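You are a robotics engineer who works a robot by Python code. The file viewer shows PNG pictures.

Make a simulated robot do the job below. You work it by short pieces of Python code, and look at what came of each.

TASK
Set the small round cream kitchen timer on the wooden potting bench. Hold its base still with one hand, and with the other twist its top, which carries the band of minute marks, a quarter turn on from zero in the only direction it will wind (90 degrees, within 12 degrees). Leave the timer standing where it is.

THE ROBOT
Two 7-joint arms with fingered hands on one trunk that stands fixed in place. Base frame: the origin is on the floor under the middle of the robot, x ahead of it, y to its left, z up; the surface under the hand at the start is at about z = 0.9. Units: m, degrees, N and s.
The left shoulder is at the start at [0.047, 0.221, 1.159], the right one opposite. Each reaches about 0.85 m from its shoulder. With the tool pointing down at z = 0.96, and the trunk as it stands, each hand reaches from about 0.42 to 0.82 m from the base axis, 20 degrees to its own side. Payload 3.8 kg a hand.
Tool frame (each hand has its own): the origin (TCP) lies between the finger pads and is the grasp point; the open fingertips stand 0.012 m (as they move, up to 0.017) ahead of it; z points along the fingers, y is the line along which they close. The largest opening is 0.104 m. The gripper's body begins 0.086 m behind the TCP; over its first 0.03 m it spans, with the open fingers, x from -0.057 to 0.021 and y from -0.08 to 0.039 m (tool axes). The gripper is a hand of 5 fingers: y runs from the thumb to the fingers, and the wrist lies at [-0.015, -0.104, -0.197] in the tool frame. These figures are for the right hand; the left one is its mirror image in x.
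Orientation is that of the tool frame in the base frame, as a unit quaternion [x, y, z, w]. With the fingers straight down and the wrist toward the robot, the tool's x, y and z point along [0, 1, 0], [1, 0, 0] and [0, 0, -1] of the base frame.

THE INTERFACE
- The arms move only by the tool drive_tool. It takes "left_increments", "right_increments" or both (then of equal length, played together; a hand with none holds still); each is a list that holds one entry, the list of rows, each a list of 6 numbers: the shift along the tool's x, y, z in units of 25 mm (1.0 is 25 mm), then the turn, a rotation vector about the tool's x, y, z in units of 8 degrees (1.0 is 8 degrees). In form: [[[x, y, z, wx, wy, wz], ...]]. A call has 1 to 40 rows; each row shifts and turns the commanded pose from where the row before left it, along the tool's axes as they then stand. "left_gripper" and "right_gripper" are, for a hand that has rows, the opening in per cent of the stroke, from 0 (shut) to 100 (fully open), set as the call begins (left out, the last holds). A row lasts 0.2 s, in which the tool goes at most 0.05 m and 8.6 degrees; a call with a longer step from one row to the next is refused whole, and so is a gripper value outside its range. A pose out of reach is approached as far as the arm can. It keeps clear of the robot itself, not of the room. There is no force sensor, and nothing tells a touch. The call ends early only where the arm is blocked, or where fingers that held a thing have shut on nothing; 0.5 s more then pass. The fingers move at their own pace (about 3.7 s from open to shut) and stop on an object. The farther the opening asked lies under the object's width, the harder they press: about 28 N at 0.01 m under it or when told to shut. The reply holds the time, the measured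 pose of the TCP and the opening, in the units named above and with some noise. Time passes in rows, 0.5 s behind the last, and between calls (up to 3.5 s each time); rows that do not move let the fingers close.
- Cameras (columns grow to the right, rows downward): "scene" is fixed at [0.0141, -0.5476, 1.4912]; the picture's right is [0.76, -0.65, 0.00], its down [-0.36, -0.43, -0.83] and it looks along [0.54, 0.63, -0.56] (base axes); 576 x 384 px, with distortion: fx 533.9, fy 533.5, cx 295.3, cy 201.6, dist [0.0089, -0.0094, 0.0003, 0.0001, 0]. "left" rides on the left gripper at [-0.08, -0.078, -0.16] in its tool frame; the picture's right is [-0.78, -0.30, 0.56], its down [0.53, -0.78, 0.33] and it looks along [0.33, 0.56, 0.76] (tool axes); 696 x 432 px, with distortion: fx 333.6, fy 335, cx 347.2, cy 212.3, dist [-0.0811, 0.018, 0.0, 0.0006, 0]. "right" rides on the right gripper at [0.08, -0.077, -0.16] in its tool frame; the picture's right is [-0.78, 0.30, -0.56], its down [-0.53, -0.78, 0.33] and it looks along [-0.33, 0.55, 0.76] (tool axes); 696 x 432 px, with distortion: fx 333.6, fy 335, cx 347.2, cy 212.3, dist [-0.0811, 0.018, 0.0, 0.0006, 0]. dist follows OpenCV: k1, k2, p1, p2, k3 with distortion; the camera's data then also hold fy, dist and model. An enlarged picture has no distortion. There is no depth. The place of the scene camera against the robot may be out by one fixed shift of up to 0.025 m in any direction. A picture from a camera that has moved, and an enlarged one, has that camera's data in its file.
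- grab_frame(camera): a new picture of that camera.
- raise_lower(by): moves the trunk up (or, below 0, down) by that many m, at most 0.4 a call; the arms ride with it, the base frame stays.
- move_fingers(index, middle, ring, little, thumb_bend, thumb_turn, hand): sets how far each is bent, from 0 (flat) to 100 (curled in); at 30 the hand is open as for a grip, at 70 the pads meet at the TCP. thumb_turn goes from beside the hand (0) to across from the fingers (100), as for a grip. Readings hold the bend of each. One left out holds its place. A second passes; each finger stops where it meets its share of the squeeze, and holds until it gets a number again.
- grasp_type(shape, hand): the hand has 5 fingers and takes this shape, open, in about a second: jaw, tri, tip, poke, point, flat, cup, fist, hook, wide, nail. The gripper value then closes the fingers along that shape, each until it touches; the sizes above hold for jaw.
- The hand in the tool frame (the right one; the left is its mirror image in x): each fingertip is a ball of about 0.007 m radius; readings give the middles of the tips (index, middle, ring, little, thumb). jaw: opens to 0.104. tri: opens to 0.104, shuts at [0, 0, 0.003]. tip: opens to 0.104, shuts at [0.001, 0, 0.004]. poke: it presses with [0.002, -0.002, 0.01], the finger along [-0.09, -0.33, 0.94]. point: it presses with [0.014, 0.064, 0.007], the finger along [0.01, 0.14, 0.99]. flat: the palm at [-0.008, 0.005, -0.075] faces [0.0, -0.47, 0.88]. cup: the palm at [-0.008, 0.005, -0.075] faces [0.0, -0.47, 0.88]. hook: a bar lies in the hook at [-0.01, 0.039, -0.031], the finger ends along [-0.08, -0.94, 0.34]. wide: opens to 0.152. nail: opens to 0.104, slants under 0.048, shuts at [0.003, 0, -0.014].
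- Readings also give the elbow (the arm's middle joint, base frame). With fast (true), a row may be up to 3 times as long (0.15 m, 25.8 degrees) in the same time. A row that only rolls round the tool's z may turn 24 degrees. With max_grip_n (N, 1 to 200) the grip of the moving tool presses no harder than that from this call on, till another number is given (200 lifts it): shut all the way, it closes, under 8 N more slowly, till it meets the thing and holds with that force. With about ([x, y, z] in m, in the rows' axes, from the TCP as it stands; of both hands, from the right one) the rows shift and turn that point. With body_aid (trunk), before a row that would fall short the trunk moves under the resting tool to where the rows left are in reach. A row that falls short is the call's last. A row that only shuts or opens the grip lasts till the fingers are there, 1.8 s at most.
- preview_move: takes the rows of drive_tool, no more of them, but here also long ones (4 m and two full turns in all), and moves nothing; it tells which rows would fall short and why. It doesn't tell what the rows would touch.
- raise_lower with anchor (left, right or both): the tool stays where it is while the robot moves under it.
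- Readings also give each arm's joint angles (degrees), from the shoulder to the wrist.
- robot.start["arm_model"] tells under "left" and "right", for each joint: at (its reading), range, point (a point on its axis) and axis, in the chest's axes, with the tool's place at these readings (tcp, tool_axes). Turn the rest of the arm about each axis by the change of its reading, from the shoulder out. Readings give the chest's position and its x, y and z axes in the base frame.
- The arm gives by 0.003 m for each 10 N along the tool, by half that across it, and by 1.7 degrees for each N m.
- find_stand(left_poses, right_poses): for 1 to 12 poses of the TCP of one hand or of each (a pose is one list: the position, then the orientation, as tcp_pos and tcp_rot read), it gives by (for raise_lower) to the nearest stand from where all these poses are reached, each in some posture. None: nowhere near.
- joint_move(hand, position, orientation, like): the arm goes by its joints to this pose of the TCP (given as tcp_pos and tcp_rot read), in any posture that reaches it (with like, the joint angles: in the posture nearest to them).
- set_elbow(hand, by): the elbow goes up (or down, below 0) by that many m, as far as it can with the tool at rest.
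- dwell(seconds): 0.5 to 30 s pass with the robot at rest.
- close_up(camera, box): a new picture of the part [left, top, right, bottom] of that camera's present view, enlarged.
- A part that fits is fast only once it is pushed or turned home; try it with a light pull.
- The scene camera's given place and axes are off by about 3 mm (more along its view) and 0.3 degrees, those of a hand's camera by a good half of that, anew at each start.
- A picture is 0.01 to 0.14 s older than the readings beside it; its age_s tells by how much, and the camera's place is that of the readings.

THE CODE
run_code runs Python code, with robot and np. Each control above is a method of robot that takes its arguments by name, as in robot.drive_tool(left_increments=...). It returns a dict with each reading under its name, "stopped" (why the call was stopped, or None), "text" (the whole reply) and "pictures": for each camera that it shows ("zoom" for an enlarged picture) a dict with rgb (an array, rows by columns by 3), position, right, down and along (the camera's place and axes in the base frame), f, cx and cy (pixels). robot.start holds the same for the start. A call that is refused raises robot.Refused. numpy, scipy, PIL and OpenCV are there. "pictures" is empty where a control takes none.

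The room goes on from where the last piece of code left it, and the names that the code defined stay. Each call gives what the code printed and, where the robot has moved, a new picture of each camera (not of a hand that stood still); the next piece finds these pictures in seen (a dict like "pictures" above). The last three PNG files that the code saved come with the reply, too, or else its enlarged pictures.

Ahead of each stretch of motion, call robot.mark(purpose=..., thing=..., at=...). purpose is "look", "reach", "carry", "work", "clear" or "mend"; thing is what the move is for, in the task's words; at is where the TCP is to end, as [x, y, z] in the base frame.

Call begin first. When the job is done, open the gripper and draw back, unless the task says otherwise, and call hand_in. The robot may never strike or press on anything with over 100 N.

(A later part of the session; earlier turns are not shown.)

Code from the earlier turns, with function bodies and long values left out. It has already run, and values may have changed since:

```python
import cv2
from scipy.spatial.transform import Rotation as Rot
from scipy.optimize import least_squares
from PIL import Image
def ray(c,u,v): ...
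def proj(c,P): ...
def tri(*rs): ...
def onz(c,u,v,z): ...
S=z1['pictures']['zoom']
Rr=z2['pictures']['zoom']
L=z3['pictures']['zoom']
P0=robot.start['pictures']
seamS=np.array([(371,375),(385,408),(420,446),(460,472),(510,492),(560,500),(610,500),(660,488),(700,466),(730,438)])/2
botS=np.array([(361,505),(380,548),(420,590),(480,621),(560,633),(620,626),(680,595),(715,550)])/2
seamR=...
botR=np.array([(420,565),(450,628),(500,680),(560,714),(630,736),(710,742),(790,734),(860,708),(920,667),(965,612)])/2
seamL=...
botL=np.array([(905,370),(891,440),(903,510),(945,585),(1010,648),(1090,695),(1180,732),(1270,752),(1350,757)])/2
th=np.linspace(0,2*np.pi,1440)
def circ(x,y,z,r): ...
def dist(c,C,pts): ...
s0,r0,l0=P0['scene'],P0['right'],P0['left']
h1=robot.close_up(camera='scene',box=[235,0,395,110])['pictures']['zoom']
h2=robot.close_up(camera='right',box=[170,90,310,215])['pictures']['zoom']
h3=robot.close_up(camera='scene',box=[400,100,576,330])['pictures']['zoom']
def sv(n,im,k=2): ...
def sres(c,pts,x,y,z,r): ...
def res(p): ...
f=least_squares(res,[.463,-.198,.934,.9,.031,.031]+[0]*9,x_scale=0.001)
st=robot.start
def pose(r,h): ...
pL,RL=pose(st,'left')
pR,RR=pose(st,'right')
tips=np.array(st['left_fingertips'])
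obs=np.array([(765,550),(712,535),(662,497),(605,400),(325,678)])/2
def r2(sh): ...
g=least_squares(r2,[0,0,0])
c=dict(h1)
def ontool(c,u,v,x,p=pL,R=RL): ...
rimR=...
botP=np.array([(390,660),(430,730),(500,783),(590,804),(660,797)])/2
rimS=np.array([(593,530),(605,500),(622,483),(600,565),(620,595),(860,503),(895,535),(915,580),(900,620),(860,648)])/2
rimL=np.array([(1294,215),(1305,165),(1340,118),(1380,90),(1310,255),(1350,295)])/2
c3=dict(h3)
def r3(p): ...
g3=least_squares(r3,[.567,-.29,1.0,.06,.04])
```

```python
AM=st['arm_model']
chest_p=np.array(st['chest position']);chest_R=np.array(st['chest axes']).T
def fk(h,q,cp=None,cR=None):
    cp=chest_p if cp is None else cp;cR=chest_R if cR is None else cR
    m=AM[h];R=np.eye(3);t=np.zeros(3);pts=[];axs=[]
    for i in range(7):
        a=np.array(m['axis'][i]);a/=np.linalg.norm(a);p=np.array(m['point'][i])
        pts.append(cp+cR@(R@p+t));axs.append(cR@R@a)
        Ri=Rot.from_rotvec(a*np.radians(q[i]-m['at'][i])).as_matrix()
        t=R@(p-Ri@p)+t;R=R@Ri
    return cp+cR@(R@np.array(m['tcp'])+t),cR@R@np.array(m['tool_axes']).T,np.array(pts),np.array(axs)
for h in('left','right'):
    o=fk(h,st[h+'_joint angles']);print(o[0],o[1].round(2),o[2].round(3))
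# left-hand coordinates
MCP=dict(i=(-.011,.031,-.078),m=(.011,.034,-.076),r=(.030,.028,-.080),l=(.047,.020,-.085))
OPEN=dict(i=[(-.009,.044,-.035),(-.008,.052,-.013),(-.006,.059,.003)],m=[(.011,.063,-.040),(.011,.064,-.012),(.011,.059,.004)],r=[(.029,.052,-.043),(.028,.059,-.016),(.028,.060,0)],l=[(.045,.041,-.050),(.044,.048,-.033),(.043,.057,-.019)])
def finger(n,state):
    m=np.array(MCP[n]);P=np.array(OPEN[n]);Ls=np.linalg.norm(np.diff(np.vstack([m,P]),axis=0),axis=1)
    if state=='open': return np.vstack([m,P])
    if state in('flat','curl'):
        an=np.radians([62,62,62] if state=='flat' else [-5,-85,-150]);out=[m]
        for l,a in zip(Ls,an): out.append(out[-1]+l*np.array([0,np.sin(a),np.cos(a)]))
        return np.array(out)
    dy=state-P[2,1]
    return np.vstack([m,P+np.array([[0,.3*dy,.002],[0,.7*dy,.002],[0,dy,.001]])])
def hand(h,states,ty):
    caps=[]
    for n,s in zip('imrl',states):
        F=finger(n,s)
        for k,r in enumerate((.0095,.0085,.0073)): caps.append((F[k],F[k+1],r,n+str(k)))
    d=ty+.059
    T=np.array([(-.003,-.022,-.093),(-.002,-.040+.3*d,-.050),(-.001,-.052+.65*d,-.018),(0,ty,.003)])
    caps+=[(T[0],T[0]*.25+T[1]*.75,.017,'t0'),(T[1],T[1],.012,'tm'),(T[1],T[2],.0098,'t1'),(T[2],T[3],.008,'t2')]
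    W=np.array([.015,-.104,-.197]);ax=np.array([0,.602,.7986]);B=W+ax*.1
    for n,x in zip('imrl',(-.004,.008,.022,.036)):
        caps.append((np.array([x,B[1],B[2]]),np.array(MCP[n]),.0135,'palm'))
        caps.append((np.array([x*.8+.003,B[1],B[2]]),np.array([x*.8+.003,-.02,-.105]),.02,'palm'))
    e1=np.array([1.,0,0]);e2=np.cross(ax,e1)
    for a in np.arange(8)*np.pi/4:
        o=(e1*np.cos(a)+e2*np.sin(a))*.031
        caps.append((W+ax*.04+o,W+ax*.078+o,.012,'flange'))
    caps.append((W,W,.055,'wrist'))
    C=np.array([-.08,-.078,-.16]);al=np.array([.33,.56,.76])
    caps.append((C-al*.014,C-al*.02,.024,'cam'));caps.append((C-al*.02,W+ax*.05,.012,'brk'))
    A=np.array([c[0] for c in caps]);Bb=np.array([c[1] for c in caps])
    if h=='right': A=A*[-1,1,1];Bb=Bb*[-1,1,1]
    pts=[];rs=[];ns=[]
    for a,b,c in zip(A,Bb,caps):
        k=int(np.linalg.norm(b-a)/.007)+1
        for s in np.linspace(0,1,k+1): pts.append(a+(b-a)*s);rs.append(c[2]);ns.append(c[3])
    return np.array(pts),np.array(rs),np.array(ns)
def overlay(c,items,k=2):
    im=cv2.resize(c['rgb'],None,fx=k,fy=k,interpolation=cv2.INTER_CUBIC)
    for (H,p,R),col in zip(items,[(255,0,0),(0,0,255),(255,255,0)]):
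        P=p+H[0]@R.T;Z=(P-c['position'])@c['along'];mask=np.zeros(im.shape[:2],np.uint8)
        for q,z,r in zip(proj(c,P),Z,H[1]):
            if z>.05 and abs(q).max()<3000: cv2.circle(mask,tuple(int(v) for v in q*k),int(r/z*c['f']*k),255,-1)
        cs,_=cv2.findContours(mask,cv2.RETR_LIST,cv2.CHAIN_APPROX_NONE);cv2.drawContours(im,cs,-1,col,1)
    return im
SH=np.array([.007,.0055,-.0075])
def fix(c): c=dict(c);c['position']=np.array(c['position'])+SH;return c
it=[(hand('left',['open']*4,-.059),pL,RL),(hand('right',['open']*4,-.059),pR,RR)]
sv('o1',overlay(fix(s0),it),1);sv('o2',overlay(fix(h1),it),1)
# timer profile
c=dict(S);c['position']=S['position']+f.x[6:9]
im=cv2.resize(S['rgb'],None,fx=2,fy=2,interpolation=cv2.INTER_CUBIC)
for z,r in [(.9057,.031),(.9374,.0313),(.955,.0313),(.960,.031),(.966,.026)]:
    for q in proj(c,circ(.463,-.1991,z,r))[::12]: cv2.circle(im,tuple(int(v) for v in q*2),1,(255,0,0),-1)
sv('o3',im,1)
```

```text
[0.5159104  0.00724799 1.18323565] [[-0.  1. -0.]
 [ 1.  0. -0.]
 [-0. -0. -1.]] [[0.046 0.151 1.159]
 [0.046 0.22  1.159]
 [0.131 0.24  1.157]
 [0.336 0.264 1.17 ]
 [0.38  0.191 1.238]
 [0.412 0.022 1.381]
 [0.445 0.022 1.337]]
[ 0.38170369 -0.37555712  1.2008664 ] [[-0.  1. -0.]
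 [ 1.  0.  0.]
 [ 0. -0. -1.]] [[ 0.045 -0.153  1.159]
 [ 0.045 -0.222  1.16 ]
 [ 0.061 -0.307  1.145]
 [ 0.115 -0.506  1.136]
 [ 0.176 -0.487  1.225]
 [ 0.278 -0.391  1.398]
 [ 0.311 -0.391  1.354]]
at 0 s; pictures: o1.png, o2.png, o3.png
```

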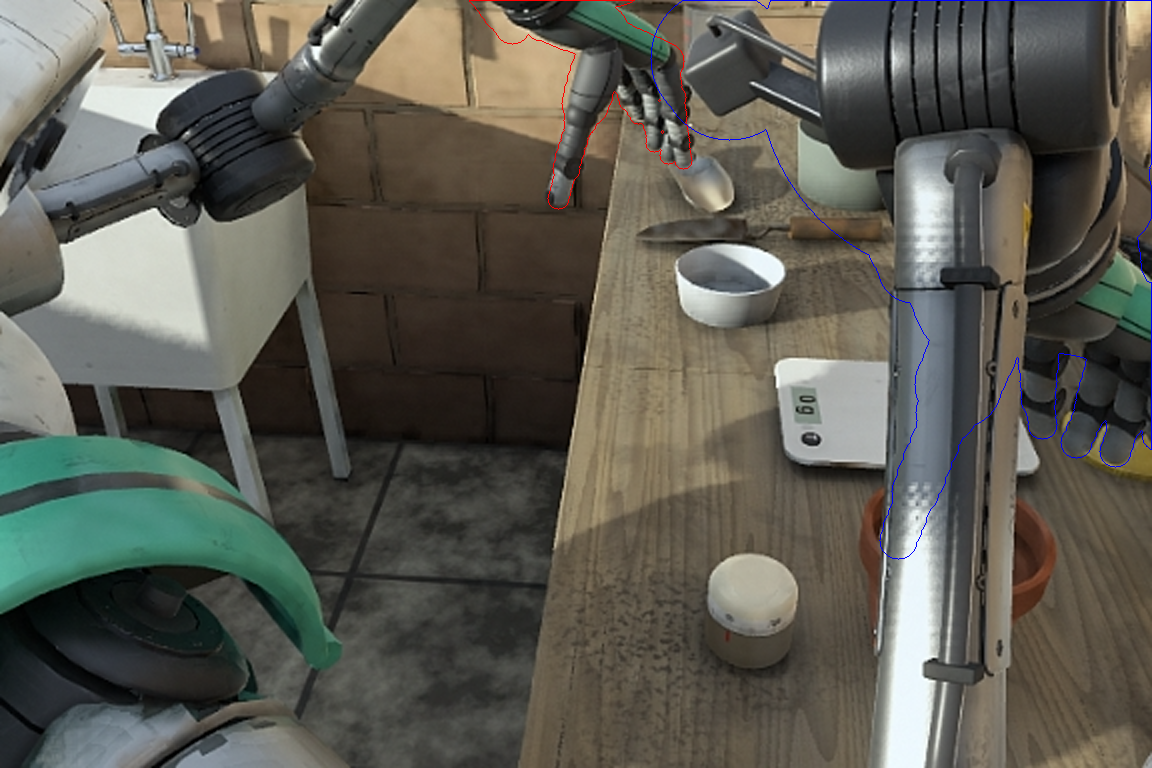

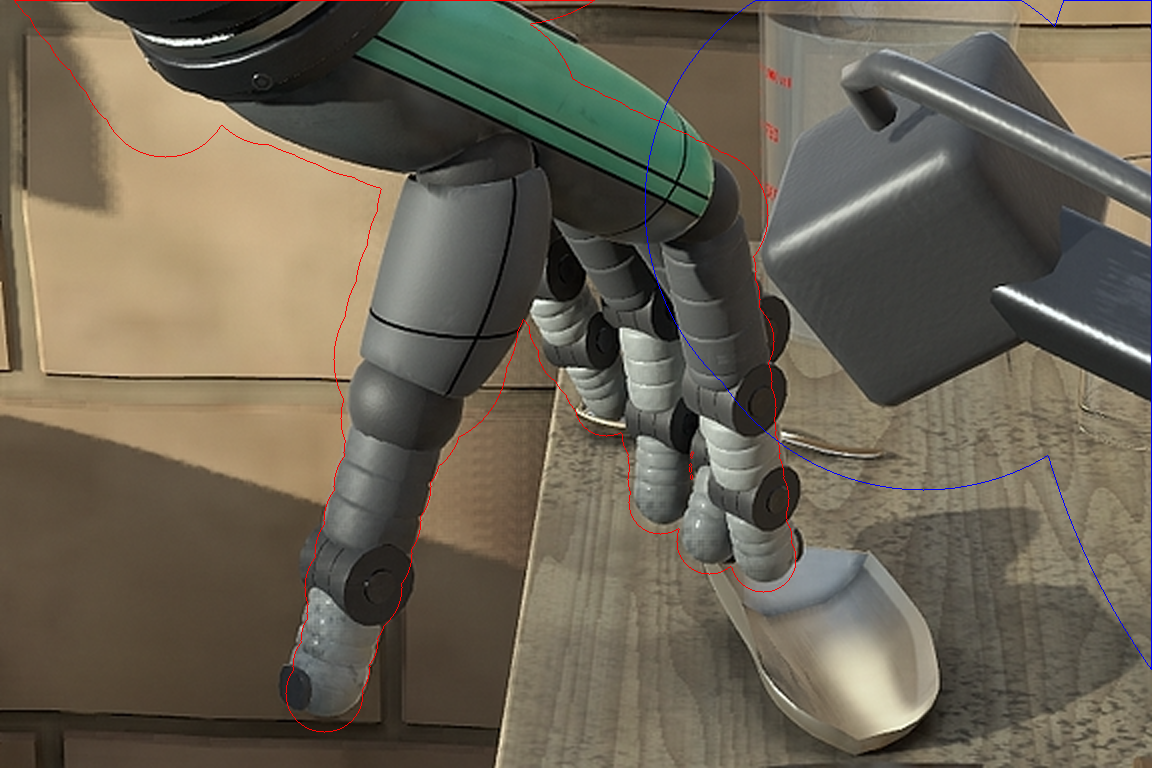

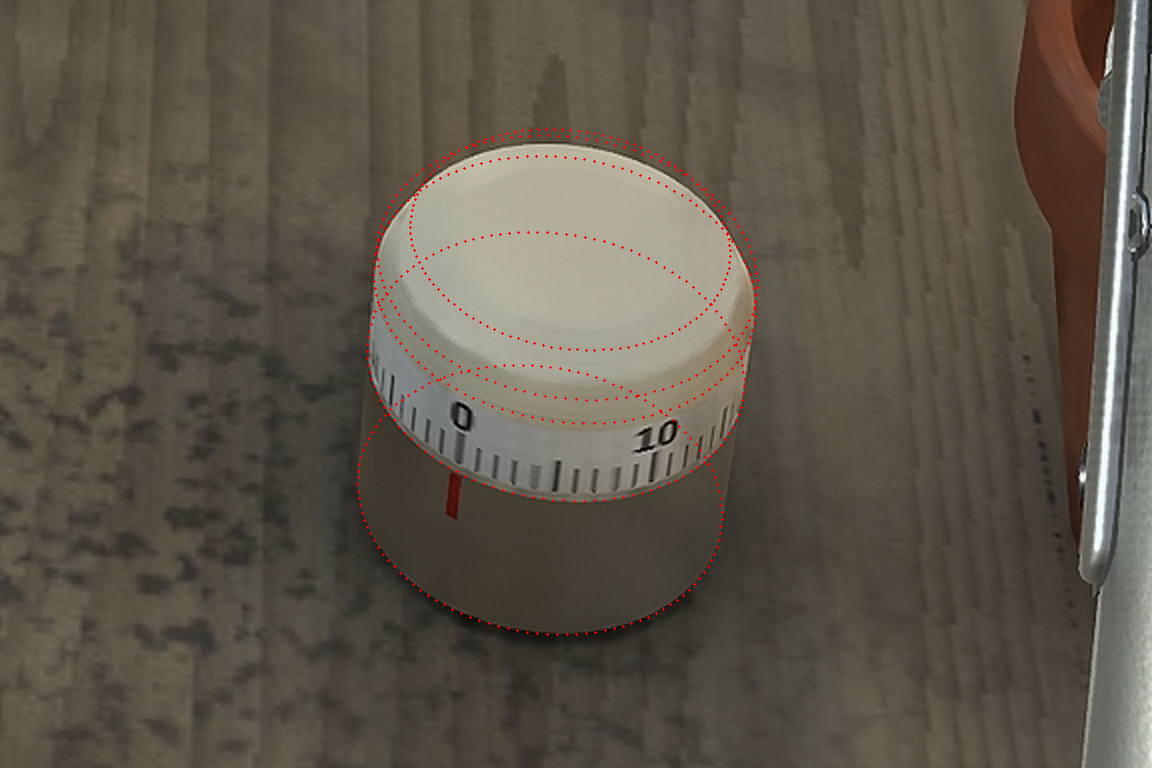

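```python
def ortho(c,xs,ys,z):
    X,Y=np.meshgrid(xs,ys);q=proj(c,np.stack([X.ravel(),Y.ravel(),np.full(X.size,z)],1)).astype(np.float32)
    g=cv2.cvtColor(c['rgb'],cv2.COLOR_RGB2GRAY).astype(np.float32)
    a=cv2.remap(g,q[:,0].reshape(X.shape),q[:,1].reshape(X.shape),cv2.INTER_LINEAR)
    a=np.log(a+5);a=cv2.GaussianBlur(a,(0,0),1)-cv2.GaussianBlur(a,(0,0),6);return (a-a.mean())/a.std()
for xs,ys in [(np.arange(.37,.43,.001),np.arange(-.17,-.12,.001)),(np.arange(.45,.55,.001),np.arange(-.15,-.06,.001)),(np.arange(.56,.66,.001),np.arange(-.2,-.15,.001))]:
    zs=np.arange(.885,.92,.001)
    for a,b,n in((l0,r0,'lr'),(fix(s0),l0,'sl'),(fix(s0),r0,'sr')):
        sc=[(ortho(a,xs,ys,z)*ortho(b,xs,ys,z)).mean() for z in zs];print(n,zs[np.argmax(sc)].round(3),np.round(max(sc),2),end=' | ')
    print()
import inspect
_hand=hand
def hand(h,states,ty):
    P,r,n=_hand(h,states,ty);k=n!='flange';P,r,n=P[k],r[k],n[k]
    W=np.array([.015 if h=='left' else -.015,-.104,-.197]);ax=np.array([0,.602,.7986]);e1=np.array([1.,0,0]);e2=np.cross(ax,e1)
    F=np.array([W+ax*s+(e1*np.cos(a)+e2*np.sin(a))*.028 for a in np.arange(12)*np.pi/6 for s in (.04,.06,.08)])
    return np.vstack([P,F]),np.r_[r,np.full(len(F),.009)],np.r_[n,['flange']*len(F)]
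C=np.array([.463,-.1991]);ZT=.903
def Rz(a): return Rot.from_euler('z',a,degrees=True).as_matrix()
def leftR(phi,a,rho):
    z=np.array([-np.cos(np.radians(a)),0,-np.sin(np.radians(a))]);y=np.array([0,-1.,0]);x=np.cross(y,z)
    return Rz(phi)@np.stack([x,y,z],1)@Rz(rho)
def rightR(th,lean,pitch=0):
    # th: azimuth of the thumb
    return Rz(th-180)@np.array([[0,1,0],[1,0,0],[0,0,-1.]]).T@Rot.from_euler('YX',[lean,pitch],degrees=True).as_matrix()
def place(R,g,z): return np.r_[C,z]-R@np.array(g)
def W(H,p,R): return p+H[0]@R.T,H[1],H[2]
def gap(A,B):
    D=np.linalg.norm(A[0][:,None]-B[0][None],axis=2)-A[1][:,None]-B[1][None];i,j=np.unravel_index(D.argmin(),D.shape);return round(D[i,j]*1000,1),str(A[2][i]),str(B[2][j])
def tgap(A):
    s=np.maximum(0,-((A[0][:,:2]-[.365,-.082])@[.707,-.707]));d=np.where(A[0][:,2]>ZT,np.hypot(s,A[0][:,2]-ZT),np.where(s>0,s,A[0][:,2]-ZT))-A[1];return round(d.min()*1000,1),str(A[2][d.argmin()])
def pgap(A):
    z=A[0][:,2];rr=np.interp(z,[.903,.975,.98,1.012],[.042,.056,.063,.063]);dr=np.linalg.norm(A[0][:,:2]-[.556,-.289],axis=1)-rr
    d=np.where(z>1.012,np.hypot(np.maximum(dr,0),z-1.012),dr)-A[1];return round(d.min()*1000,1),str(A[2][d.argmin()])
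print(leftR(130,25,15).round(2),rightR(220,15).round(2))
opts={'m+r':(['flat',.037,.034,'flat'],(.009,0,.003),.920,25,17),'m':(['flat',.037,'flat','flat'],(.0055,0,.004),.920,25,12),'i+m':([.038,.038,'curl','curl'],(0,0,.004),.9255,38,3),'i+m2':([.038,.038,'open','open'],(0,0,.004),.926,45,5)}
for nm,(sts,g_,z,a,rho) in opts.items():
    HL=hand('left',sts,-.037);R=leftR(130,a,rho);A=W(HL,place(R,g_,z),R)
    print(nm,tgap(A),pgap(A),[ (k,A[0][A[2]==k][-1][2].round(3)) for k in('t2','i2','m2','r2','l2')])
    for rn,rs,rg in (('tip',[.038,'curl','curl','curl'],(.003,0,.004)),('tri',[.037,.037,'open','open'],(-.001,0,.004))):
        HR=hand('right',rs,-.038)
        for lean in (0,15):
            out=[]
            for d in range(20,161,10):
                R2=rightR(130+d,lean);out.append(gap(A,W(HR,place(R2,rg,.951),R2))[0])
            print('  ',rn,lean,np.array(out))
```

```text
lr 0.902 0.07 | sl 0.909 0.12 | sr 0.901 0.39 | 
lr 0.902 0.95 | sl 0.904 0.41 | sr 0.904 0.24 | 
lr 0.905 0.93 | sl 0.916 0.14 | sr 0.92 0.18 | 
[[-0.06  0.81  0.58]
 [ 0.48  0.54 -0.69]
 [-0.88  0.23 -0.42]] [[-0.62  0.77 -0.17]
 [ 0.74  0.64  0.2 ]
 [ 0.26  0.   -0.97]]
m+r (np.float64(3.1), 'r2') (np.float64(71.1), 'm2') [('t2', np.float64(0.918)), ('i2', np.float64(0.983)), ('m2', np.float64(0.927)), ('r2', np.float64(0.913)), ('l2', np.float64(0.932))]
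   tip 0 [3.1 3.  2.6 3.4 5.6 8.  4.  1.6 0.7 1.9 5.2 9.  7.2 6.  7.3]
   tip 15 [2.9 2.7 2.  2.7 4.9 7.8 4.7 2.2 1.3 2.3 5.4 9.2 9.9 8.1 6.5]
   tri 0 [  4.5   2.8   3.1   2.8   4.1   5.8   2.4   1.2   1.7   0.6  -0.1  -1.3
  -9.9 -12.6 -16.2]
   tri 15 [  4.4   2.9   3.2   3.    4.4   6.8   4.    2.5   1.1  -1.4  -1.5  -3.1
 -10.8 -13.4 -14.1]
m (np.float64(7.3), 't2') (np.float64(76.1), 'm2') [('t2', np.float64(0.918)), ('i2', np.float64(0.972)), ('m2', np.float64(0.922)), ('r2', np.float64(0.936)), ('l2', np.float64(0.922))]
   tip 0 [ 3.5  3.2  2.5  3.4  5.6  8.4 11.6  8.8  7.5  7.7  9.8 13.2 11.3 10.3
 11.7]
   tip 15 [ 3.3  2.9  1.9  2.7  4.9  7.8 11.   9.5  8.1  8.2 10.2 13.4 14.5 11.6
 10.7]
   tri 0 [  4.7   3.3   2.9   2.9   4.2   6.6   9.5   8.2   7.8   7.8   6.6   5.
  -3.1  -6.9 -10.6]
   tri 15 [  4.6   3.4   3.    3.1   4.5   6.9   9.9   9.7   8.6   5.6   4.7   0.2
  -8.1 -13.3 -12.8]
i+m (np.float64(5.7), 'l1') (np.float64(71.2), 'i2') [('t2', np.float64(0.925)), ('i2', np.float64(0.932)), ('m2', np.float64(0.918)), ('r2', np.float64(0.933)), ('l2', np.float64(0.926))]
   tip 0 [-12.9 -20.3 -21.  -14.9  -6.   -2.  -13.3 -19.9 -11.8 -12.6 -10.4  -7.1
  -2.9   2.3   4.5]
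   tip 15 [-34.8 -22.3  -7.8  -9.   -6.6  -2.6  -2.6  -6.8 -10.8 -12.3 -11.   -8.1
  -5.5  -1.6   0.4]
   tri 0 [-10.5 -19.  -21.2 -16.5  -7.6  -4.6 -12.1 -21.  -14.3 -11.  -12.  -14.
 -15.6 -16.1 -12.9]
   tri 15 [-34.8 -23.7  -7.6  -8.1  -7.3  -4.3  -4.2  -8.5 -12.1 -11.1 -14.4 -14.3
 -12.6 -13.8 -16.7]
i+m2 (np.float64(2.5), 'r2') (np.float64(69.3), 'i2') [('t2', np.float64(0.924)), ('i2', np.float64(0.933)), ('m2', np.float64(0.92)), ('r2', np.float64(0.913)), ('l2', np.float64(0.915))]
   tip 0 [-13.7 -25.7 -32.4 -31.3 -23.  -10.2  -8.5 -25.1 -29.5 -16.  -12.   -8.8
  -4.5  -3.2  -3. ]
   tip 15 [-46.3 -39.8 -25.1 -11.4  -9.1  -4.6  -6.  -10.9 -14.7 -13.5 -13.2 -11.2
  -8.5  -5.3  -7.2]
   tri 0 [-10.7 -23.3 -31.3 -32.1 -25.2 -13.2  -9.3 -23.  -30.2 -18.1 -13.1 -11.4
 -10.5 -15.8 -21.1]
   tri 15 [-45.4 -40.8 -27.3 -10.2 -10.2  -6.8  -8.3 -12.5 -13.5 -12.6 -11.6 -10.1
 -12.1 -14.6 -15.6]
at 0 s; pictures: none, as the robot has not moved
```

```python
from scipy.spatial.transform import Slerp
HL=hand('left',['flat',.037,'flat','flat'],-.037);HLo=hand('left',['flat','open','flat','flat'],-.059)
HR=hand('right',[.038,'curl','curl','curl'],-.038);HRo=hand('right',[.047,'curl','curl','curl'],-.047)
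gL=(.0055,0,.004);gR=(.002,0,.004)
for phi in (110,120):
  for a,rho,z in ((21,9,.917),(23,9,.917),(25,9,.917),(25,12,.918)):
    R=leftR(phi,a,rho);p=place(R,gL,z);A=W(HL,p,R)
    print(phi,a,rho,z,tgap(A),tgap(W(HLo,p,R)),{k:float(tgap(tuple(x[A[2]==k] for x in A))[0]) for k in('flange','wrist','palm','l2')},pgap(A))
    for H in (HR,HRo):
        print('    ',np.array([gap(A,W(H,place(rightR(phi+d,0),gR,.950),rightR(phi+d,0)))[0] for d in range(40,171,10)]))
print('pot',[float(pgap(W(HRo,place(rightR(t,0),gR,.950),rightR(t,0)))[0]) for t in range(170,291,10)])
def rows_from(poses,p0,R0):
    rows=[];p,R=p0,R0
    for p1,R1 in poses:
        rows.append(np.r_[R.T@(p1-p)/.025,np.degrees(Rot.from_matrix(R.T@R1).as_rotvec())/8].tolist());p,R=p1,R1
    return rows
def ease(n,k=.25):
    t=(np.arange(n)+.5)/n;v=np.minimum(1,np.minimum(t,1-t)/k);s=np.cumsum(v);return s/s[-1]
def bez(P,s):
    P=[np.array(x,float) for x in P]
    while len(P)>1: P=[a+(b-a)*s for a,b in zip(P,P[1:])]
    return P[0]
def path(P,R0,R1,n,rf=1.):
    sl=Slerp([0,1],Rot.from_matrix([R0,R1]));return [(bez(P,s),sl(min(1,s/rf)).as_matrix()) for s in ease(n)]
PHI=118
RLg=leftR(PHI,24,9);pLg=place(RLg,gL,.917)
uL=np.array([np.cos(np.radians(PHI)),np.sin(np.radians(PHI)),0])
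pLpre=pLg+uL*.055+[0,0,.03]
pl=path([pL,pLpre+uL*.05+[0,0,.08],pLpre],RL,RLg,16,.95)+path([pLpre,pLg],RLg,RLg,5)
print(robot.preview_move(left_increments=[rows_from(pl,pL,RL)])['text'])
TH0=PHI+148
RRg=rightR(TH0,0);pRg=place(RRg,gR,.950);pRpre=pRg+[0,0,.08]
pr=path([pR,pRpre+[0,0,.1],pRpre],RR,RRg,18,.95)+path([pRpre,pRg],RRg,RRg,5)+[(place(rightR(TH0-t,0),gR,.95),rightR(TH0-t,0)) for t in np.arange(8,105,8)]
print(robot.preview_move(right_increments=[rows_from(pr,pR,RR)])['text'])
def ik(h,p,R,q0):
    rg=np.array(AM[h]['range'])
    def r(q):
        a,b,_,_=fk(h,q);return np.r_[(a-p)*1000,np.degrees(Rot.from_matrix(b.T@R).as_rotvec())*3,(q-q0)*.02]
    s=least_squares(r,np.clip(q0,rg[:,0]+.1,rg[:,1]-.1),bounds=(rg[:,0],rg[:,1]));return s.x,np.abs(s.fun[:6]).max()
for h,ps in(('left',pl),('right',pr)):
    q=np.array(st[h+'_joint angles'])
    for i,(p,R) in enumerate(ps):
        q,e=ik(h,p,R,q)
        if i%4==0 or i==len(ps)-1: print(h,i,q.round(),round(e,1),fk(h,q)[2][[3,5]].round(2).tolist())
```

```text
110 21 9 0.917 (np.float64(-3.0), 'palm') (np.float64(-3.0), 'palm') {'flange': 10.2, 'wrist': 37.9, 'palm': -3.0, 'l2': 0.3} (np.float64(64.8), 'm2')
     [ 4.9  5.4  7.1  9.5 12.3 13.5 12.4 12.6 14.3 17.  15.6 14.7 16.1 16.5]
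     [-0.3  2.3  5.6  9.2 12.7 11.5  8.9  7.6  8.5  8.8 10.1  8.5 10.  13.1]
110 23 9 0.917 (np.float64(0.4), 'palm') (np.float64(0.4), 'palm') {'flange': 14.9, 'wrist': 41.4, 'palm': 0.4, 'l2': 2.3} (np.float64(64.8), 'm2')
     [ 3.6  4.3  6.2  8.7 11.5 13.1 11.9 11.9 13.6 16.  13.7 13.  14.7 15.7]
     [-2.   0.9  4.4  8.3 11.9 11.   8.1  6.6  7.6  7.6  8.5  7.   8.7 11.7]
110 25 9 0.917 (np.float64(3.8), 'palm') (np.float64(3.0), 't2') {'flange': 19.7, 'wrist': 45.2, 'palm': 3.8, 'l2': 4.4} (np.float64(64.8), 'm2')
     [ 2.4  3.1  5.2  7.8 10.7 12.6 11.3 11.3 13.  14.7 11.9 11.3 13.1 15. ]
     [-3.6 -0.5  3.3  7.3 11.2 10.3  7.2  5.7  6.5  6.4  7.1  5.8  7.4 10.4]
110 25 12 0.918 (np.float64(5.3), 't2') (np.float64(1.2), 't2') {'flange': 17.8, 'wrist': 43.3, 'palm': 6.1, 'l2': 9.9} (np.float64(63.5), 'm2')
     [ 3.3  4.1  6.2  8.9 11.9  9.4  8.2  8.5 10.7 13.4 10.9 10.3 12.1 15. ]
     [-2.7  0.4  4.3  8.3 10.7  6.8  3.7  2.4  4.1  4.6  6.4  5.   6.9 10. ]
120 21 9 0.917 (np.float64(-3.0), 'palm') (np.float64(-3.0), 'palm') {'flange': 10.2, 'wrist': 34.3, 'palm': -3.0, 'l2': 0.3} (np.float64(71.3), 'm2')
     [ 4.9  5.4  7.1  9.5 12.3 13.5 12.4 12.6 14.3 17.  15.6 14.7 16.1 16.5]
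     [-0.3  2.3  5.6  9.2 12.7 11.5  8.9  7.6  8.5  8.8 10.1  8.5 10.  13.1]
120 23 9 0.917 (np.float64(0.4), 'palm') (np.float64(0.4), 'palm') {'flange': 14.9, 'wrist': 38.0, 'palm': 0.4, 'l2': 2.3} (np.float64(71.3), 'm2')
     [ 3.6  4.3  6.2  8.7 11.5 13.1 11.9 11.9 13.6 16.  13.7 13.  14.7 15.7]
     [-2.   0.9  4.4  8.3 11.9 11.   8.1  6.6  7.6  7.6  8.5  7.   8.7 11.7]
120 25 9 0.917 (np.float64(3.8), 'palm') (np.float64(3.0), 't2') {'flange': 19.7, 'wrist': 41.9, 'palm': 3.8, 'l2': 4.4} (np.float64(71.3), 'm2')
     [ 2.4  3.1  5.2  7.8 10.7 12.6 11.3 11.3 13.  14.7 11.9 11.3 13.1 15. ]
     [-3.6 -0.5  3.3  7.3 11.2 10.3  7.2  5.7  6.5  6.4  7.1  5.8  7.4 10.4]
120 25 12 0.918 (np.float64(5.3), 't2') (np.float64(1.2), 't2') {'flange': 17.8, 'wrist': 40.2, 'palm': 6.1, 'l2': 9.9} (np.float64(69.9), 'm2')
     [ 3.3  4.1  6.2  8.9 11.9  9.4  8.2  8.5 10.7 13.4 10.9 10.3 12.1 15. ]
     [-2.7  0.4  4.3  8.3 10.7  6.8  3.7  2.4  4.1  4.6  6.4  5.   6.9 10. ]
pot [18.1, 13.3, 8.2, 5.3, 5.0, 7.2, 8.9, 9.1, 10.8, 14.8, 20.7, 24.9, 21.0]
every row is in reach
left fingertips at the last pose, as now bent (base frame): [[0.514, -0.18, 0.937], [0.515, -0.173, 0.921], [0.513, -0.162, 0.908], [0.502, -0.141, 0.902], [0.408, -0.224, 0.915]]
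every row is in reach
right fingertips at the last pose, as now bent (base frame): [[0.519, -0.213, 0.953], [0.515, -0.229, 0.952], [0.51, -0.245, 0.955], [0.503, -0.259, 0.974], [0.406, -0.182, 0.953]]
left 0 [  95.   13.  -50.   94.   49. -115.   57.] 0.0 [[0.34, 0.27, 1.17], [0.41, 0.02, 1.38]]
left 4 [  79.   16.  -51.  114.   40. -108.   79.] 0.0 [[0.32, 0.28, 1.09], [0.35, 0.02, 1.29]]
left 8 [ 60.  19. -62. 129.  14. -92. 103.] 0.0 [[0.28, 0.29, 1.0], [0.28, 0.0, 1.16]]
left 12 [ 44.  21. -74. 124. -20. -72. 128.] 0.0 [[0.22, 0.3, 0.94], [0.26, -0.02, 1.03]]
left 16 [ 42.  19. -75. 119. -27. -68. 134.] 0.0 [[0.22, 0.29, 0.93], [0.26, -0.03, 1.0]]
left 20 [ 43.  10. -76. 106. -29. -64. 137.] 0.0 [[0.22, 0.25, 0.93], [0.28, -0.08, 0.98]]
right 0 [  55.   76.    4.  118.   85. -110.   27.] 0.0 [[0.12, -0.51, 1.14], [0.28, -0.39, 1.4]]
right 4 [  61.   67.   -6.  118.   86. -106.   18.] 0.0 [[0.16, -0.49, 1.11], [0.32, -0.36, 1.37]]
right 8 [  61.   55.  -14.  114.   88. -101.   -1.] 0.0 [[0.2, -0.46, 1.08], [0.38, -0.33, 1.32]]
right 12 [  59.   47.  -19.  106.   92. -101.  -27.] 0.0 [[0.23, -0.43, 1.05], [0.44, -0.31, 1.27]]
right 16 [  57.   44.  -22.  101.   94. -103.  -42.] 0.0 [[0.23, -0.42, 1.04], [0.47, -0.3, 1.23]]
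right 20 [ 50.  45. -22. 102.  91. -98. -46.] 0.0 [[0.21, -0.42, 1.02], [0.47, -0.3, 1.18]]
right 24 [ 40.  49. -19. 110.  84. -88. -33.] 0.0 [[0.18, -0.43, 1.01], [0.44, -0.3, 1.15]]
right 28 [ 33.  52. -16. 123.  65. -82.   2.] 0.0 [[0.15, -0.45, 1.0], [0.39, -0.28, 1.15]]
right 32 [ 34.  48. -21. 130.  41. -93.  37.] 0.0 [[0.16, -0.43, 0.99], [0.36, -0.23, 1.15]]
right 35 [  38.   41.  -28.  130.   26. -109.   58.] 0.0 [[0.19, -0.4, 0.98], [0.36, -0.18, 1.15]]
at 0 s; pictures: scene
```

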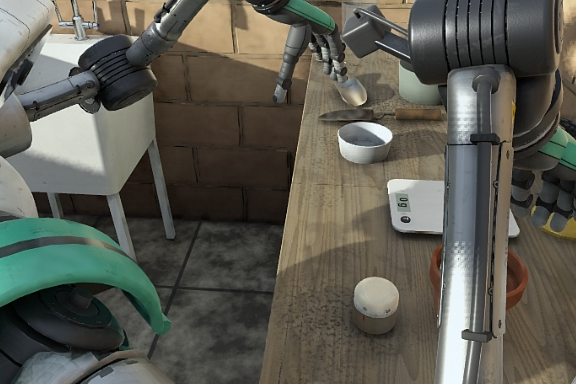

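```python
RLg=leftR(PHI,26,10);pLg=place(RLg,gL,.918)
pLpre=pLg+uL*.05+[0,0,.028]
robot.mark(purpose='reach',thing='kitchen timer base',at=pLg.round(4).tolist())
def show(r,hs=('left','right')):
    print('t',r['t'],'stopped',r['stopped'],'chest',r['chest position'])
    for h in hs:
        for k in('tcp_pos','tcp_rot','finger_gap','shape','bend','fingertips','joint angles','elbow'): print(' ',h,k,r[h+'_'+k])
        p,R=pose(r,h);print('  tips world',(p+np.array(r[h+'_fingertips'])@R.T).round(4).tolist())
r=robot.move_fingers(index=0,middle=35,ring=0,little=0,thumb_bend=35,hand='left')
r=robot.grasp_type(shape='tip',hand='right')
show(r)
print((pLg+np.array(r['left_fingertips'])@RLg.T).round(4))
pRpre=pRg+[0,0,.09]
pl=path([pL,pLpre+uL*.05+[0,0,.08],pLpre],RL,RLg,18,.95)
pr=path([pR,pRpre+[0,0,.1],pRpre],RR,RRg,18,.95)
HRw=hand('right',['open']*4,-.059)
for a,b in zip(pl,pr):
    A=W(HLo,*a);B=W(HRw,*b);print(gap(A,B),tgap(A)[0],pgap(B)[0])
```

```text
t 2.2 stopped None chest [0.0061, -0.0007, 1.1643]
  left tcp_pos [0.5177, 0.0084, 1.1824]
  left tcp_rot [0.707, 0.708, 0.0, 0.0]
  left finger_gap 0.1283
  left shape fingers
  left bend [6.0, 35.0, 1.0, 7.0, 33.0, 100.0]
  left fingertips [[-0.011, 0.0881, -0.0148], [0.0109, 0.0526, 0.0039], [0.0334, 0.097, -0.0235], [0.0503, 0.0712, -0.0309], [-0.0008, -0.0541, 0.0033]]
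  left joint angles [95.7, 13.0, -49.8, 92.7, 49.5, -115.2, 56.5]
  left elbow [0.3375, 0.2627, 1.1707]
  tips world [[0.6058, -0.0025, 1.1972], [0.5703, 0.0194, 1.1785], [0.6147, 0.0419, 1.2059], [0.5888, 0.0588, 1.2133], [0.4636, 0.0075, 1.1791]]
  right tcp_pos [0.3831, -0.376, 1.2]
  right tcp_rot [0.707, 0.708, -0.001, 0.0]
  right finger_gap 0.1029
  right shape tip
  right bend [31.0, 90.0, 94.0, 92.0, 30.0, 97.0]
  right fingertips [[0.001, 0.0579, 0.0038], [-0.0089, -0.0025, -0.0427], [-0.0255, -0.0071, -0.0537], [-0.0362, -0.0084, -0.0549], [0.0002, -0.0589, 0.0027]]
  right joint angles [55.1, 76.2, 5.0, 117.5, 85.0, -110.4, 27.4]
  right elbow [0.1169, -0.5044, 1.135]
  tips world [[0.441, -0.3749, 1.1961], [0.3807, -0.3848, 1.2427], [0.3761, -0.4014, 1.2537], [0.3748, -0.4121, 1.255], [0.3242, -0.3759, 1.1974]]
[[ 0.5356 -0.157   0.9546]
 [ 0.5103 -0.1757  0.9215]
 [ 0.5378 -0.126   0.9205]
 [ 0.5105 -0.1225  0.9048]
 [ 0.414  -0.2228  0.9154]]
(np.float64(199.3), 'cam', 'cam') 265.7 190.9
(np.float64(190.4), 'cam', 'cam') 257.9 185.1
(np.float64(176.5), 'cam', 'cam') 245.1 176.4
(np.float64(159.6), 'cam', 'cam') 227.6 165.6
(np.float64(142.1), 'cam', 'cam') 205.8 153.3
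(np.float64(129.5), 'cam', 'cam') 185.1 142.6
(np.float64(122.0), 'cam', 'cam') 165.2 132.6
(np.float64(119.6), 'cam', 'cam') 146.3 123.4
(np.float64(121.9), 'cam', 'cam') 128.3 115.5
(np.float64(103.5), 'i0', 'i2') 111.3 107.8
(np.float64(86.9), 'i0', 'i2') 95.2 102.4
(np.float64(74.2), 'i0', 'i2') 80.1 93.7
(np.float64(65.3), 'i0', 'i2') 65.9 78.2
(np.float64(59.6), 'i0', 'i2') 52.7 62.6
(np.float64(57.1), 'i0', 'i2') 43.1 50.6
(np.float64(54.7), 'i0', 'i2') 36.4 43.3
(np.float64(52.2), 'i0', 'i2') 32.4 40.1
(np.float64(51.4), 'i0', 'i2') 31.1 39.0
at 2 s; pictures: scene, left
```

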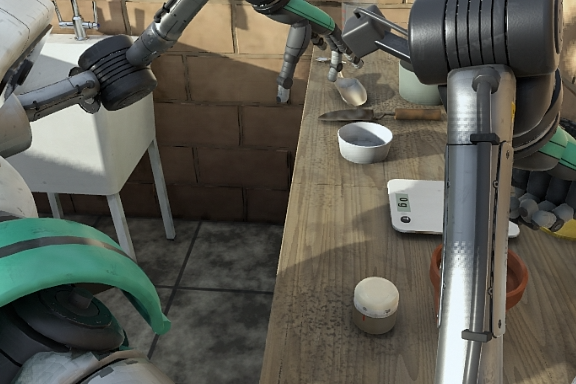

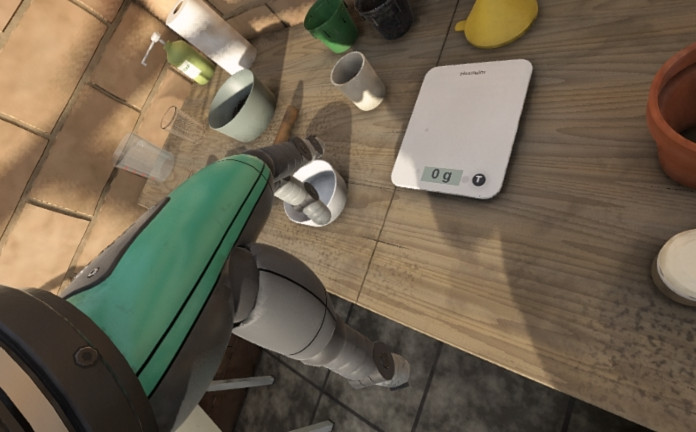

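```python
z=robot.close_up(camera='scene',box=[255,0,375,110]);print(z.keys());print(z['text'])
sv('a',z['pictures']['zoom'])
g_=robot.grab_frame(camera='right');print(g_['text']);sv('b',g_['pictures']['right'])
z_=robot.close_up(camera='scene',box=[490,140,576,250]);sv('c',z_['pictures']['zoom'])
```

```text
dict_keys(['stopped', 'text', '3.49 times; it has an f, cx and cy of its own', 'pictures'])
3.49 times; it has an f, cx and cy of its own
taken
at 2 s; pictures: a.png, b.png, c.png
```

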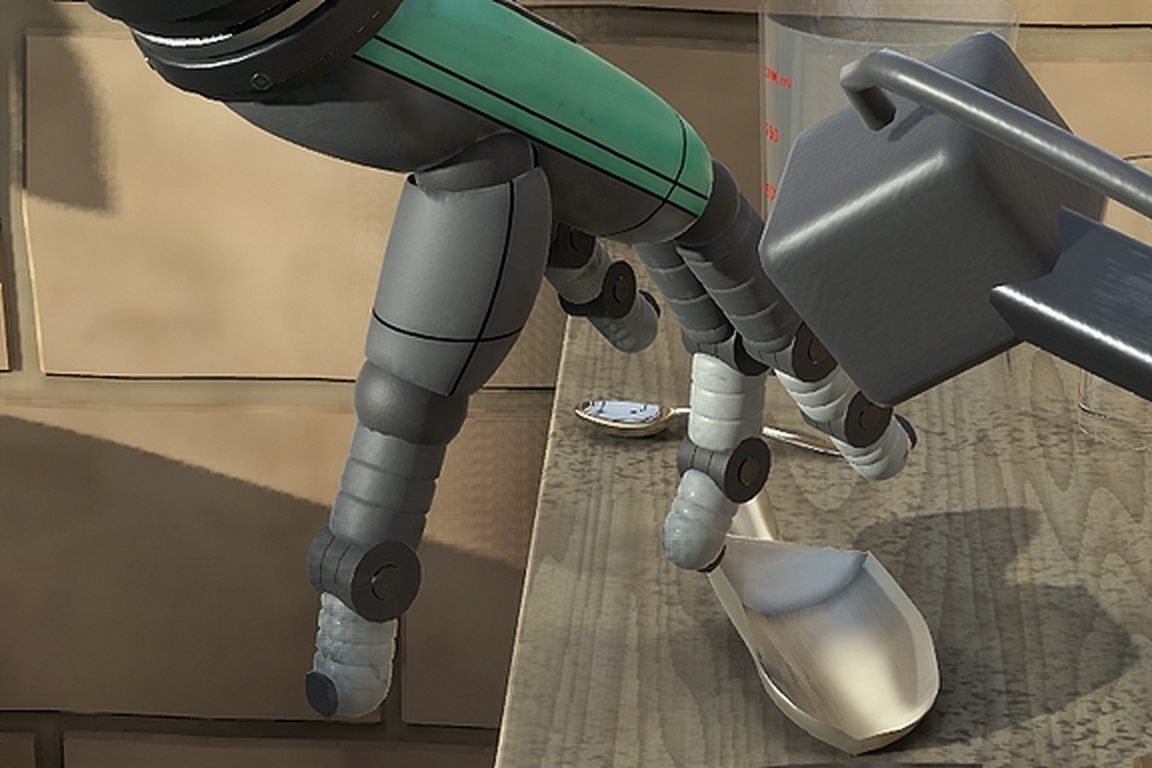

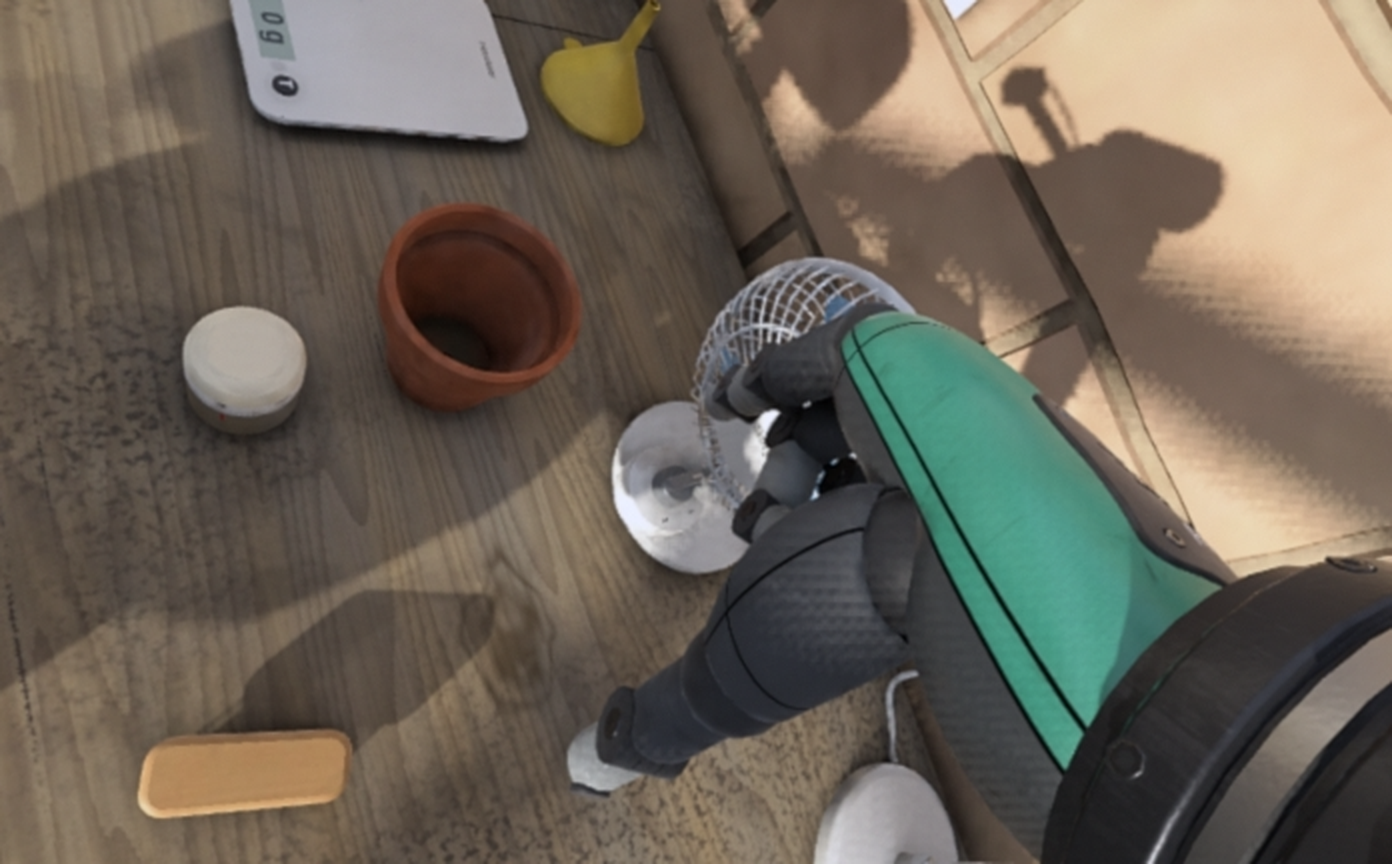

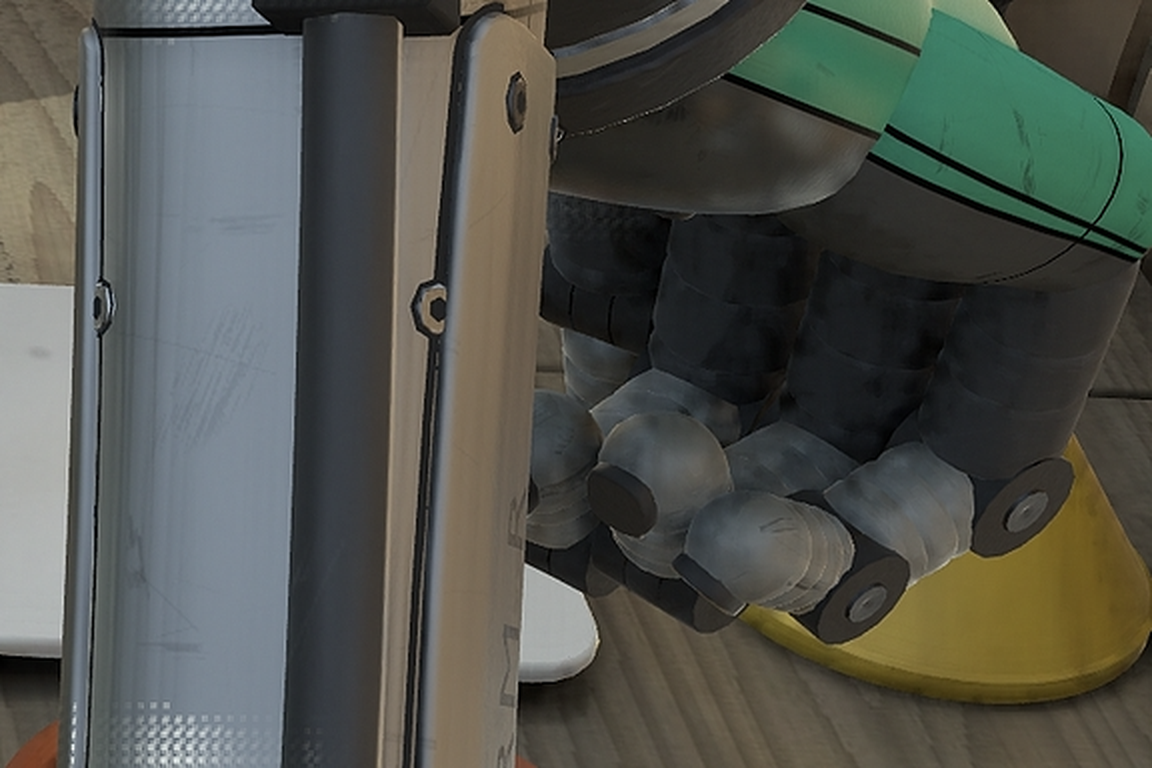

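```python
FL=dict(i=(-.011,.0881,-.0148),r=(.0334,.097,-.0235),l=(.0503,.0712,-.0309))
_finger=finger
def finger(n,state):
    if state=='flat':
        m=np.array(MCP[n]);t=np.array(FL[n]);return np.array([m+(t-m)*s for s in(0,.52,.8,1)])
    F=_finger(n,state)
    if n=='i' and not isinstance(state,str): F[:,0]+=np.array([0,.5,.8,1])*.005
    return F
HL=hand('left',['flat',.037,'flat','flat'],-.037);HLo=hand('left',['flat',.0526,'flat','flat'],-.054)
HR=hand('right',[.038,'curl','curl','curl'],-.038);HRo=hand('right',[.046,'curl','curl','curl'],-.046)
gR=(.0006,0,.004)
for a,rho,z in ((25,15,.921),(26,14,.920),(27,13,.920),(28,12,.920),(28,14,.920),(30,10,.919),(30,12,.919)):
    R=leftR(PHI,a,rho);p=place(R,gL,z);A=W(HL,p,R);Ao=W(HLo,p,R)
    print(a,rho,z,{k:float(tgap(tuple(x[Ao[2]==k] for x in Ao))[0]) for k in('flange','t2','palm','l2')},[A[0][A[2]==k][-1][2].round(4) for k in('t2','m2')])
    for H in (HR,HRo):
        print('    ',np.array([gap(A,W(H,place(rightR(PHI+d,0),gR,.951),rightR(PHI+d,0)))[0] for d in range(40,181,10)]))
```

```text
25 15 0.921 {'flange': 18.1, 't2': 2.6, 'palm': 10.5, 'l2': 2.9} [np.float64(0.9176), np.float64(0.9244)]
     [ 3.5  4.   5.9  8.5 10.1  6.5  5.   4.8  6.1  6.2  7.4  9.4 10.3 11.7
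 10.3]
     [-2.1  0.3  3.8  7.7  8.9  4.1  0.9 -0.8  0.4  1.5  2.8  5.3  6.2  9.1
  9.5]
26 14 0.92 {'flange': 20.4, 't2': 2.5, 'palm': 10.7, 'l2': 1.4} [np.float64(0.9172), np.float64(0.9228)]
     [ 3.1  3.7  5.5  8.2 11.3  7.9  6.2  6.   6.2  6.1  7.3  8.8  9.9 12.4
 11. ]
     [-2.8 -0.2  3.4  7.5 10.2  5.6  2.3  0.5  1.3  1.4  2.5  4.8  5.7  8.6
  9.2]
27 13 0.92 {'flange': 23.7, 't2': 3.4, 'palm': 11.9, 'l2': 0.9} [np.float64(0.9178), np.float64(0.9222)]
     [ 2.   2.5  4.3  7.  10.2  8.5  6.7  6.4  6.1  6.   7.2  8.2  9.5 12.2
 10.9]
     [-4.  -1.5  2.2  6.4 10.5  6.2  2.8  0.9  1.4  1.3  2.4  4.2  5.5  8.3
  8.8]
28 12 0.92 {'flange': 27.0, 't2': 4.3, 'palm': 13.1, 'l2': 0.5} [np.float64(0.9184), np.float64(0.9216)]
     [ 0.9  1.3  3.1  5.9  9.2  9.1  7.2  6.8  6.1  6.   7.1  7.6  9.1 11.7
 10.6]
     [-5.3 -2.8  1.   5.2  9.4  6.8  3.4  1.4  1.5  1.2  2.4  3.7  5.3  8.
  8.3]
28 14 0.92 {'flange': 25.2, 't2': 2.6, 'palm': 14.0, 'l2': 2.9} [np.float64(0.9173), np.float64(0.9227)]
     [ 1.9  2.5  4.3  7.2 10.5  7.5  5.7  5.4  4.9  4.8  5.9  6.9  8.3 10.6
  9. ]
     [-4.3 -1.6  2.2  6.5  9.7  5.1  1.7 -0.2  0.3  0.2  1.5  3.   4.5  7.5
  8.6]
30 10 0.919 {'flange': 32.5, 't2': 5.1, 'palm': 14.6, 'l2': -1.4} [np.float64(0.9186), np.float64(0.9194)]
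     [-0.6 -0.4  1.4  4.4  7.9 11.1  9.   7.7  6.1  5.9  6.9  6.6  8.1 10.7
  9.9]
     [-7.3 -4.7 -0.6  3.9  8.2  9.   5.3  2.9  1.4  1.1  2.2  2.6  4.1  6.9
  7.3]
30 12 0.919 {'flange': 30.7, 't2': 3.4, 'palm': 15.4, 'l2': 1.0} [np.float64(0.9175), np.float64(0.9205)]
     [ 0.4  0.7  2.7  5.7  9.3  9.5  7.4  6.2  4.9  4.8  5.8  5.7  7.5 10.1
  9.1]
     [-6.3 -3.4  0.6  5.1  9.5  7.3  3.6  1.5  0.2 -0.   1.3  1.9  3.5  6.4
  7.8]
at 2 s; pictures: none, as the robot has not moved
```

```python
PHI=114;TH0=277
uL=np.array([np.cos(np.radians(PHI)),np.sin(np.radians(PHI)),0])
RLg=leftR(PHI,26,15);pLg=place(RLg,gL,.9215);pLpre=pLg+uL*.045+[0,0,.025]
RRg=rightR(TH0,0);pRg=place(RRg,gR,.951);pRpre=pRg+[0,0,.10]
pl=path([pL,pLpre+uL*.05+[0,0,.08],pLpre],RL,RLg,18,.97)
pr=path([pR,pRpre+[0,0,.1],pRpre],RR,RRg,18,.97)
print(min(gap(W(HLo,*a),W(HRo,*b)) for a,b in zip(pl,pr)))
rl,rr=rows_from(pl,pL,RL),rows_from(pr,pR,RR)
pv=robot.preview_move(left_increments=[rl],right_increments=[rr]);print(pv['text'])
if 'every row is in reach' in pv['text']:
    robot.mark(purpose='reach',thing='kitchen timer',at=pLg.round(4).tolist())
    r=robot.drive_tool(left_increments=[rl],right_increments=[rr],right_gripper=78)
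    cL=pl[-1];cR=pr[-1];show(r);print(cL[0],cR[0])
```

```text
(np.float64(57.3), 'i0', 'i2')
every row is in reach
left fingertips at the last pose, as now bent (base frame): [[0.517, -0.125, 0.99], [0.493, -0.14, 0.955], [0.525, -0.093, 0.958], [0.501, -0.086, 0.94], [0.393, -0.176, 0.941]]
right fingertips at the last pose, as now bent (base frame): [[0.456, -0.14, 1.053], [0.473, -0.2, 1.099], [0.489, -0.202, 1.109], [0.501, -0.203, 1.111], [0.471, -0.257, 1.054]]
t 6.3 stopped None chest [0.0061, -0.0006, 1.1647]
  left tcp_pos [0.4425, -0.1566, 0.9543]
  left tcp_rot [0.551, 0.645, -0.228, 0.478]
  left finger_gap 0.1381
  left shape fingers
  left bend [0.0, 35.0, 1.0, 0.0, 32.0, 100.0]
  left fingertips [[-0.0125, 0.0969, -0.0248], [0.0109, 0.0526, 0.0039], [0.0334, 0.097, -0.0235], [0.0524, 0.0766, -0.0367], [-0.0008, -0.0541, 0.0033]]
  left joint angles [49.8, 22.5, -79.1, 119.3, -22.5, -62.6, 132.2]
  left elbow [0.2375, 0.307, 0.9552]
  tips world [[0.5226, -0.1144, 0.9986], [0.4935, -0.1392, 0.9554], [0.5261, -0.0928, 0.9582], [0.5036, -0.0785, 0.9428], [0.3934, -0.1753, 0.941]]
  right tcp_pos [0.4636, -0.1987, 1.0553]
  right tcp_rot [-0.059, 0.998, -0.001, 0.001]
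  right finger_gap 0.08
  right shape tip
  right bend [39.0, 93.0, 95.0, 96.0, 39.0, 99.0]
  right fingertips [[0.0009, 0.0469, 0.0039], [-0.0091, -0.0029, -0.0471], [-0.0253, -0.0071, -0.0558], [-0.0363, -0.0078, -0.0621], [0.0006, -0.0478, 0.0026]]
  right joint angles [69.6, 48.9, -36.1, 95.7, 105.7, -101.7, -50.7]
  right elbow [0.2373, -0.4295, 1.0842]
  tips world [[0.4572, -0.1522, 1.0513], [0.4729, -0.2004, 1.1024], [0.4894, -0.2027, 1.1112], [0.5004, -0.2021, 1.1175], [0.4686, -0.2462, 1.0528]]
[ 0.44288137 -0.15741263  0.95302841] [ 0.46359553 -0.19902688  1.055     ]
at 6 s; pictures: scene, right, left
```

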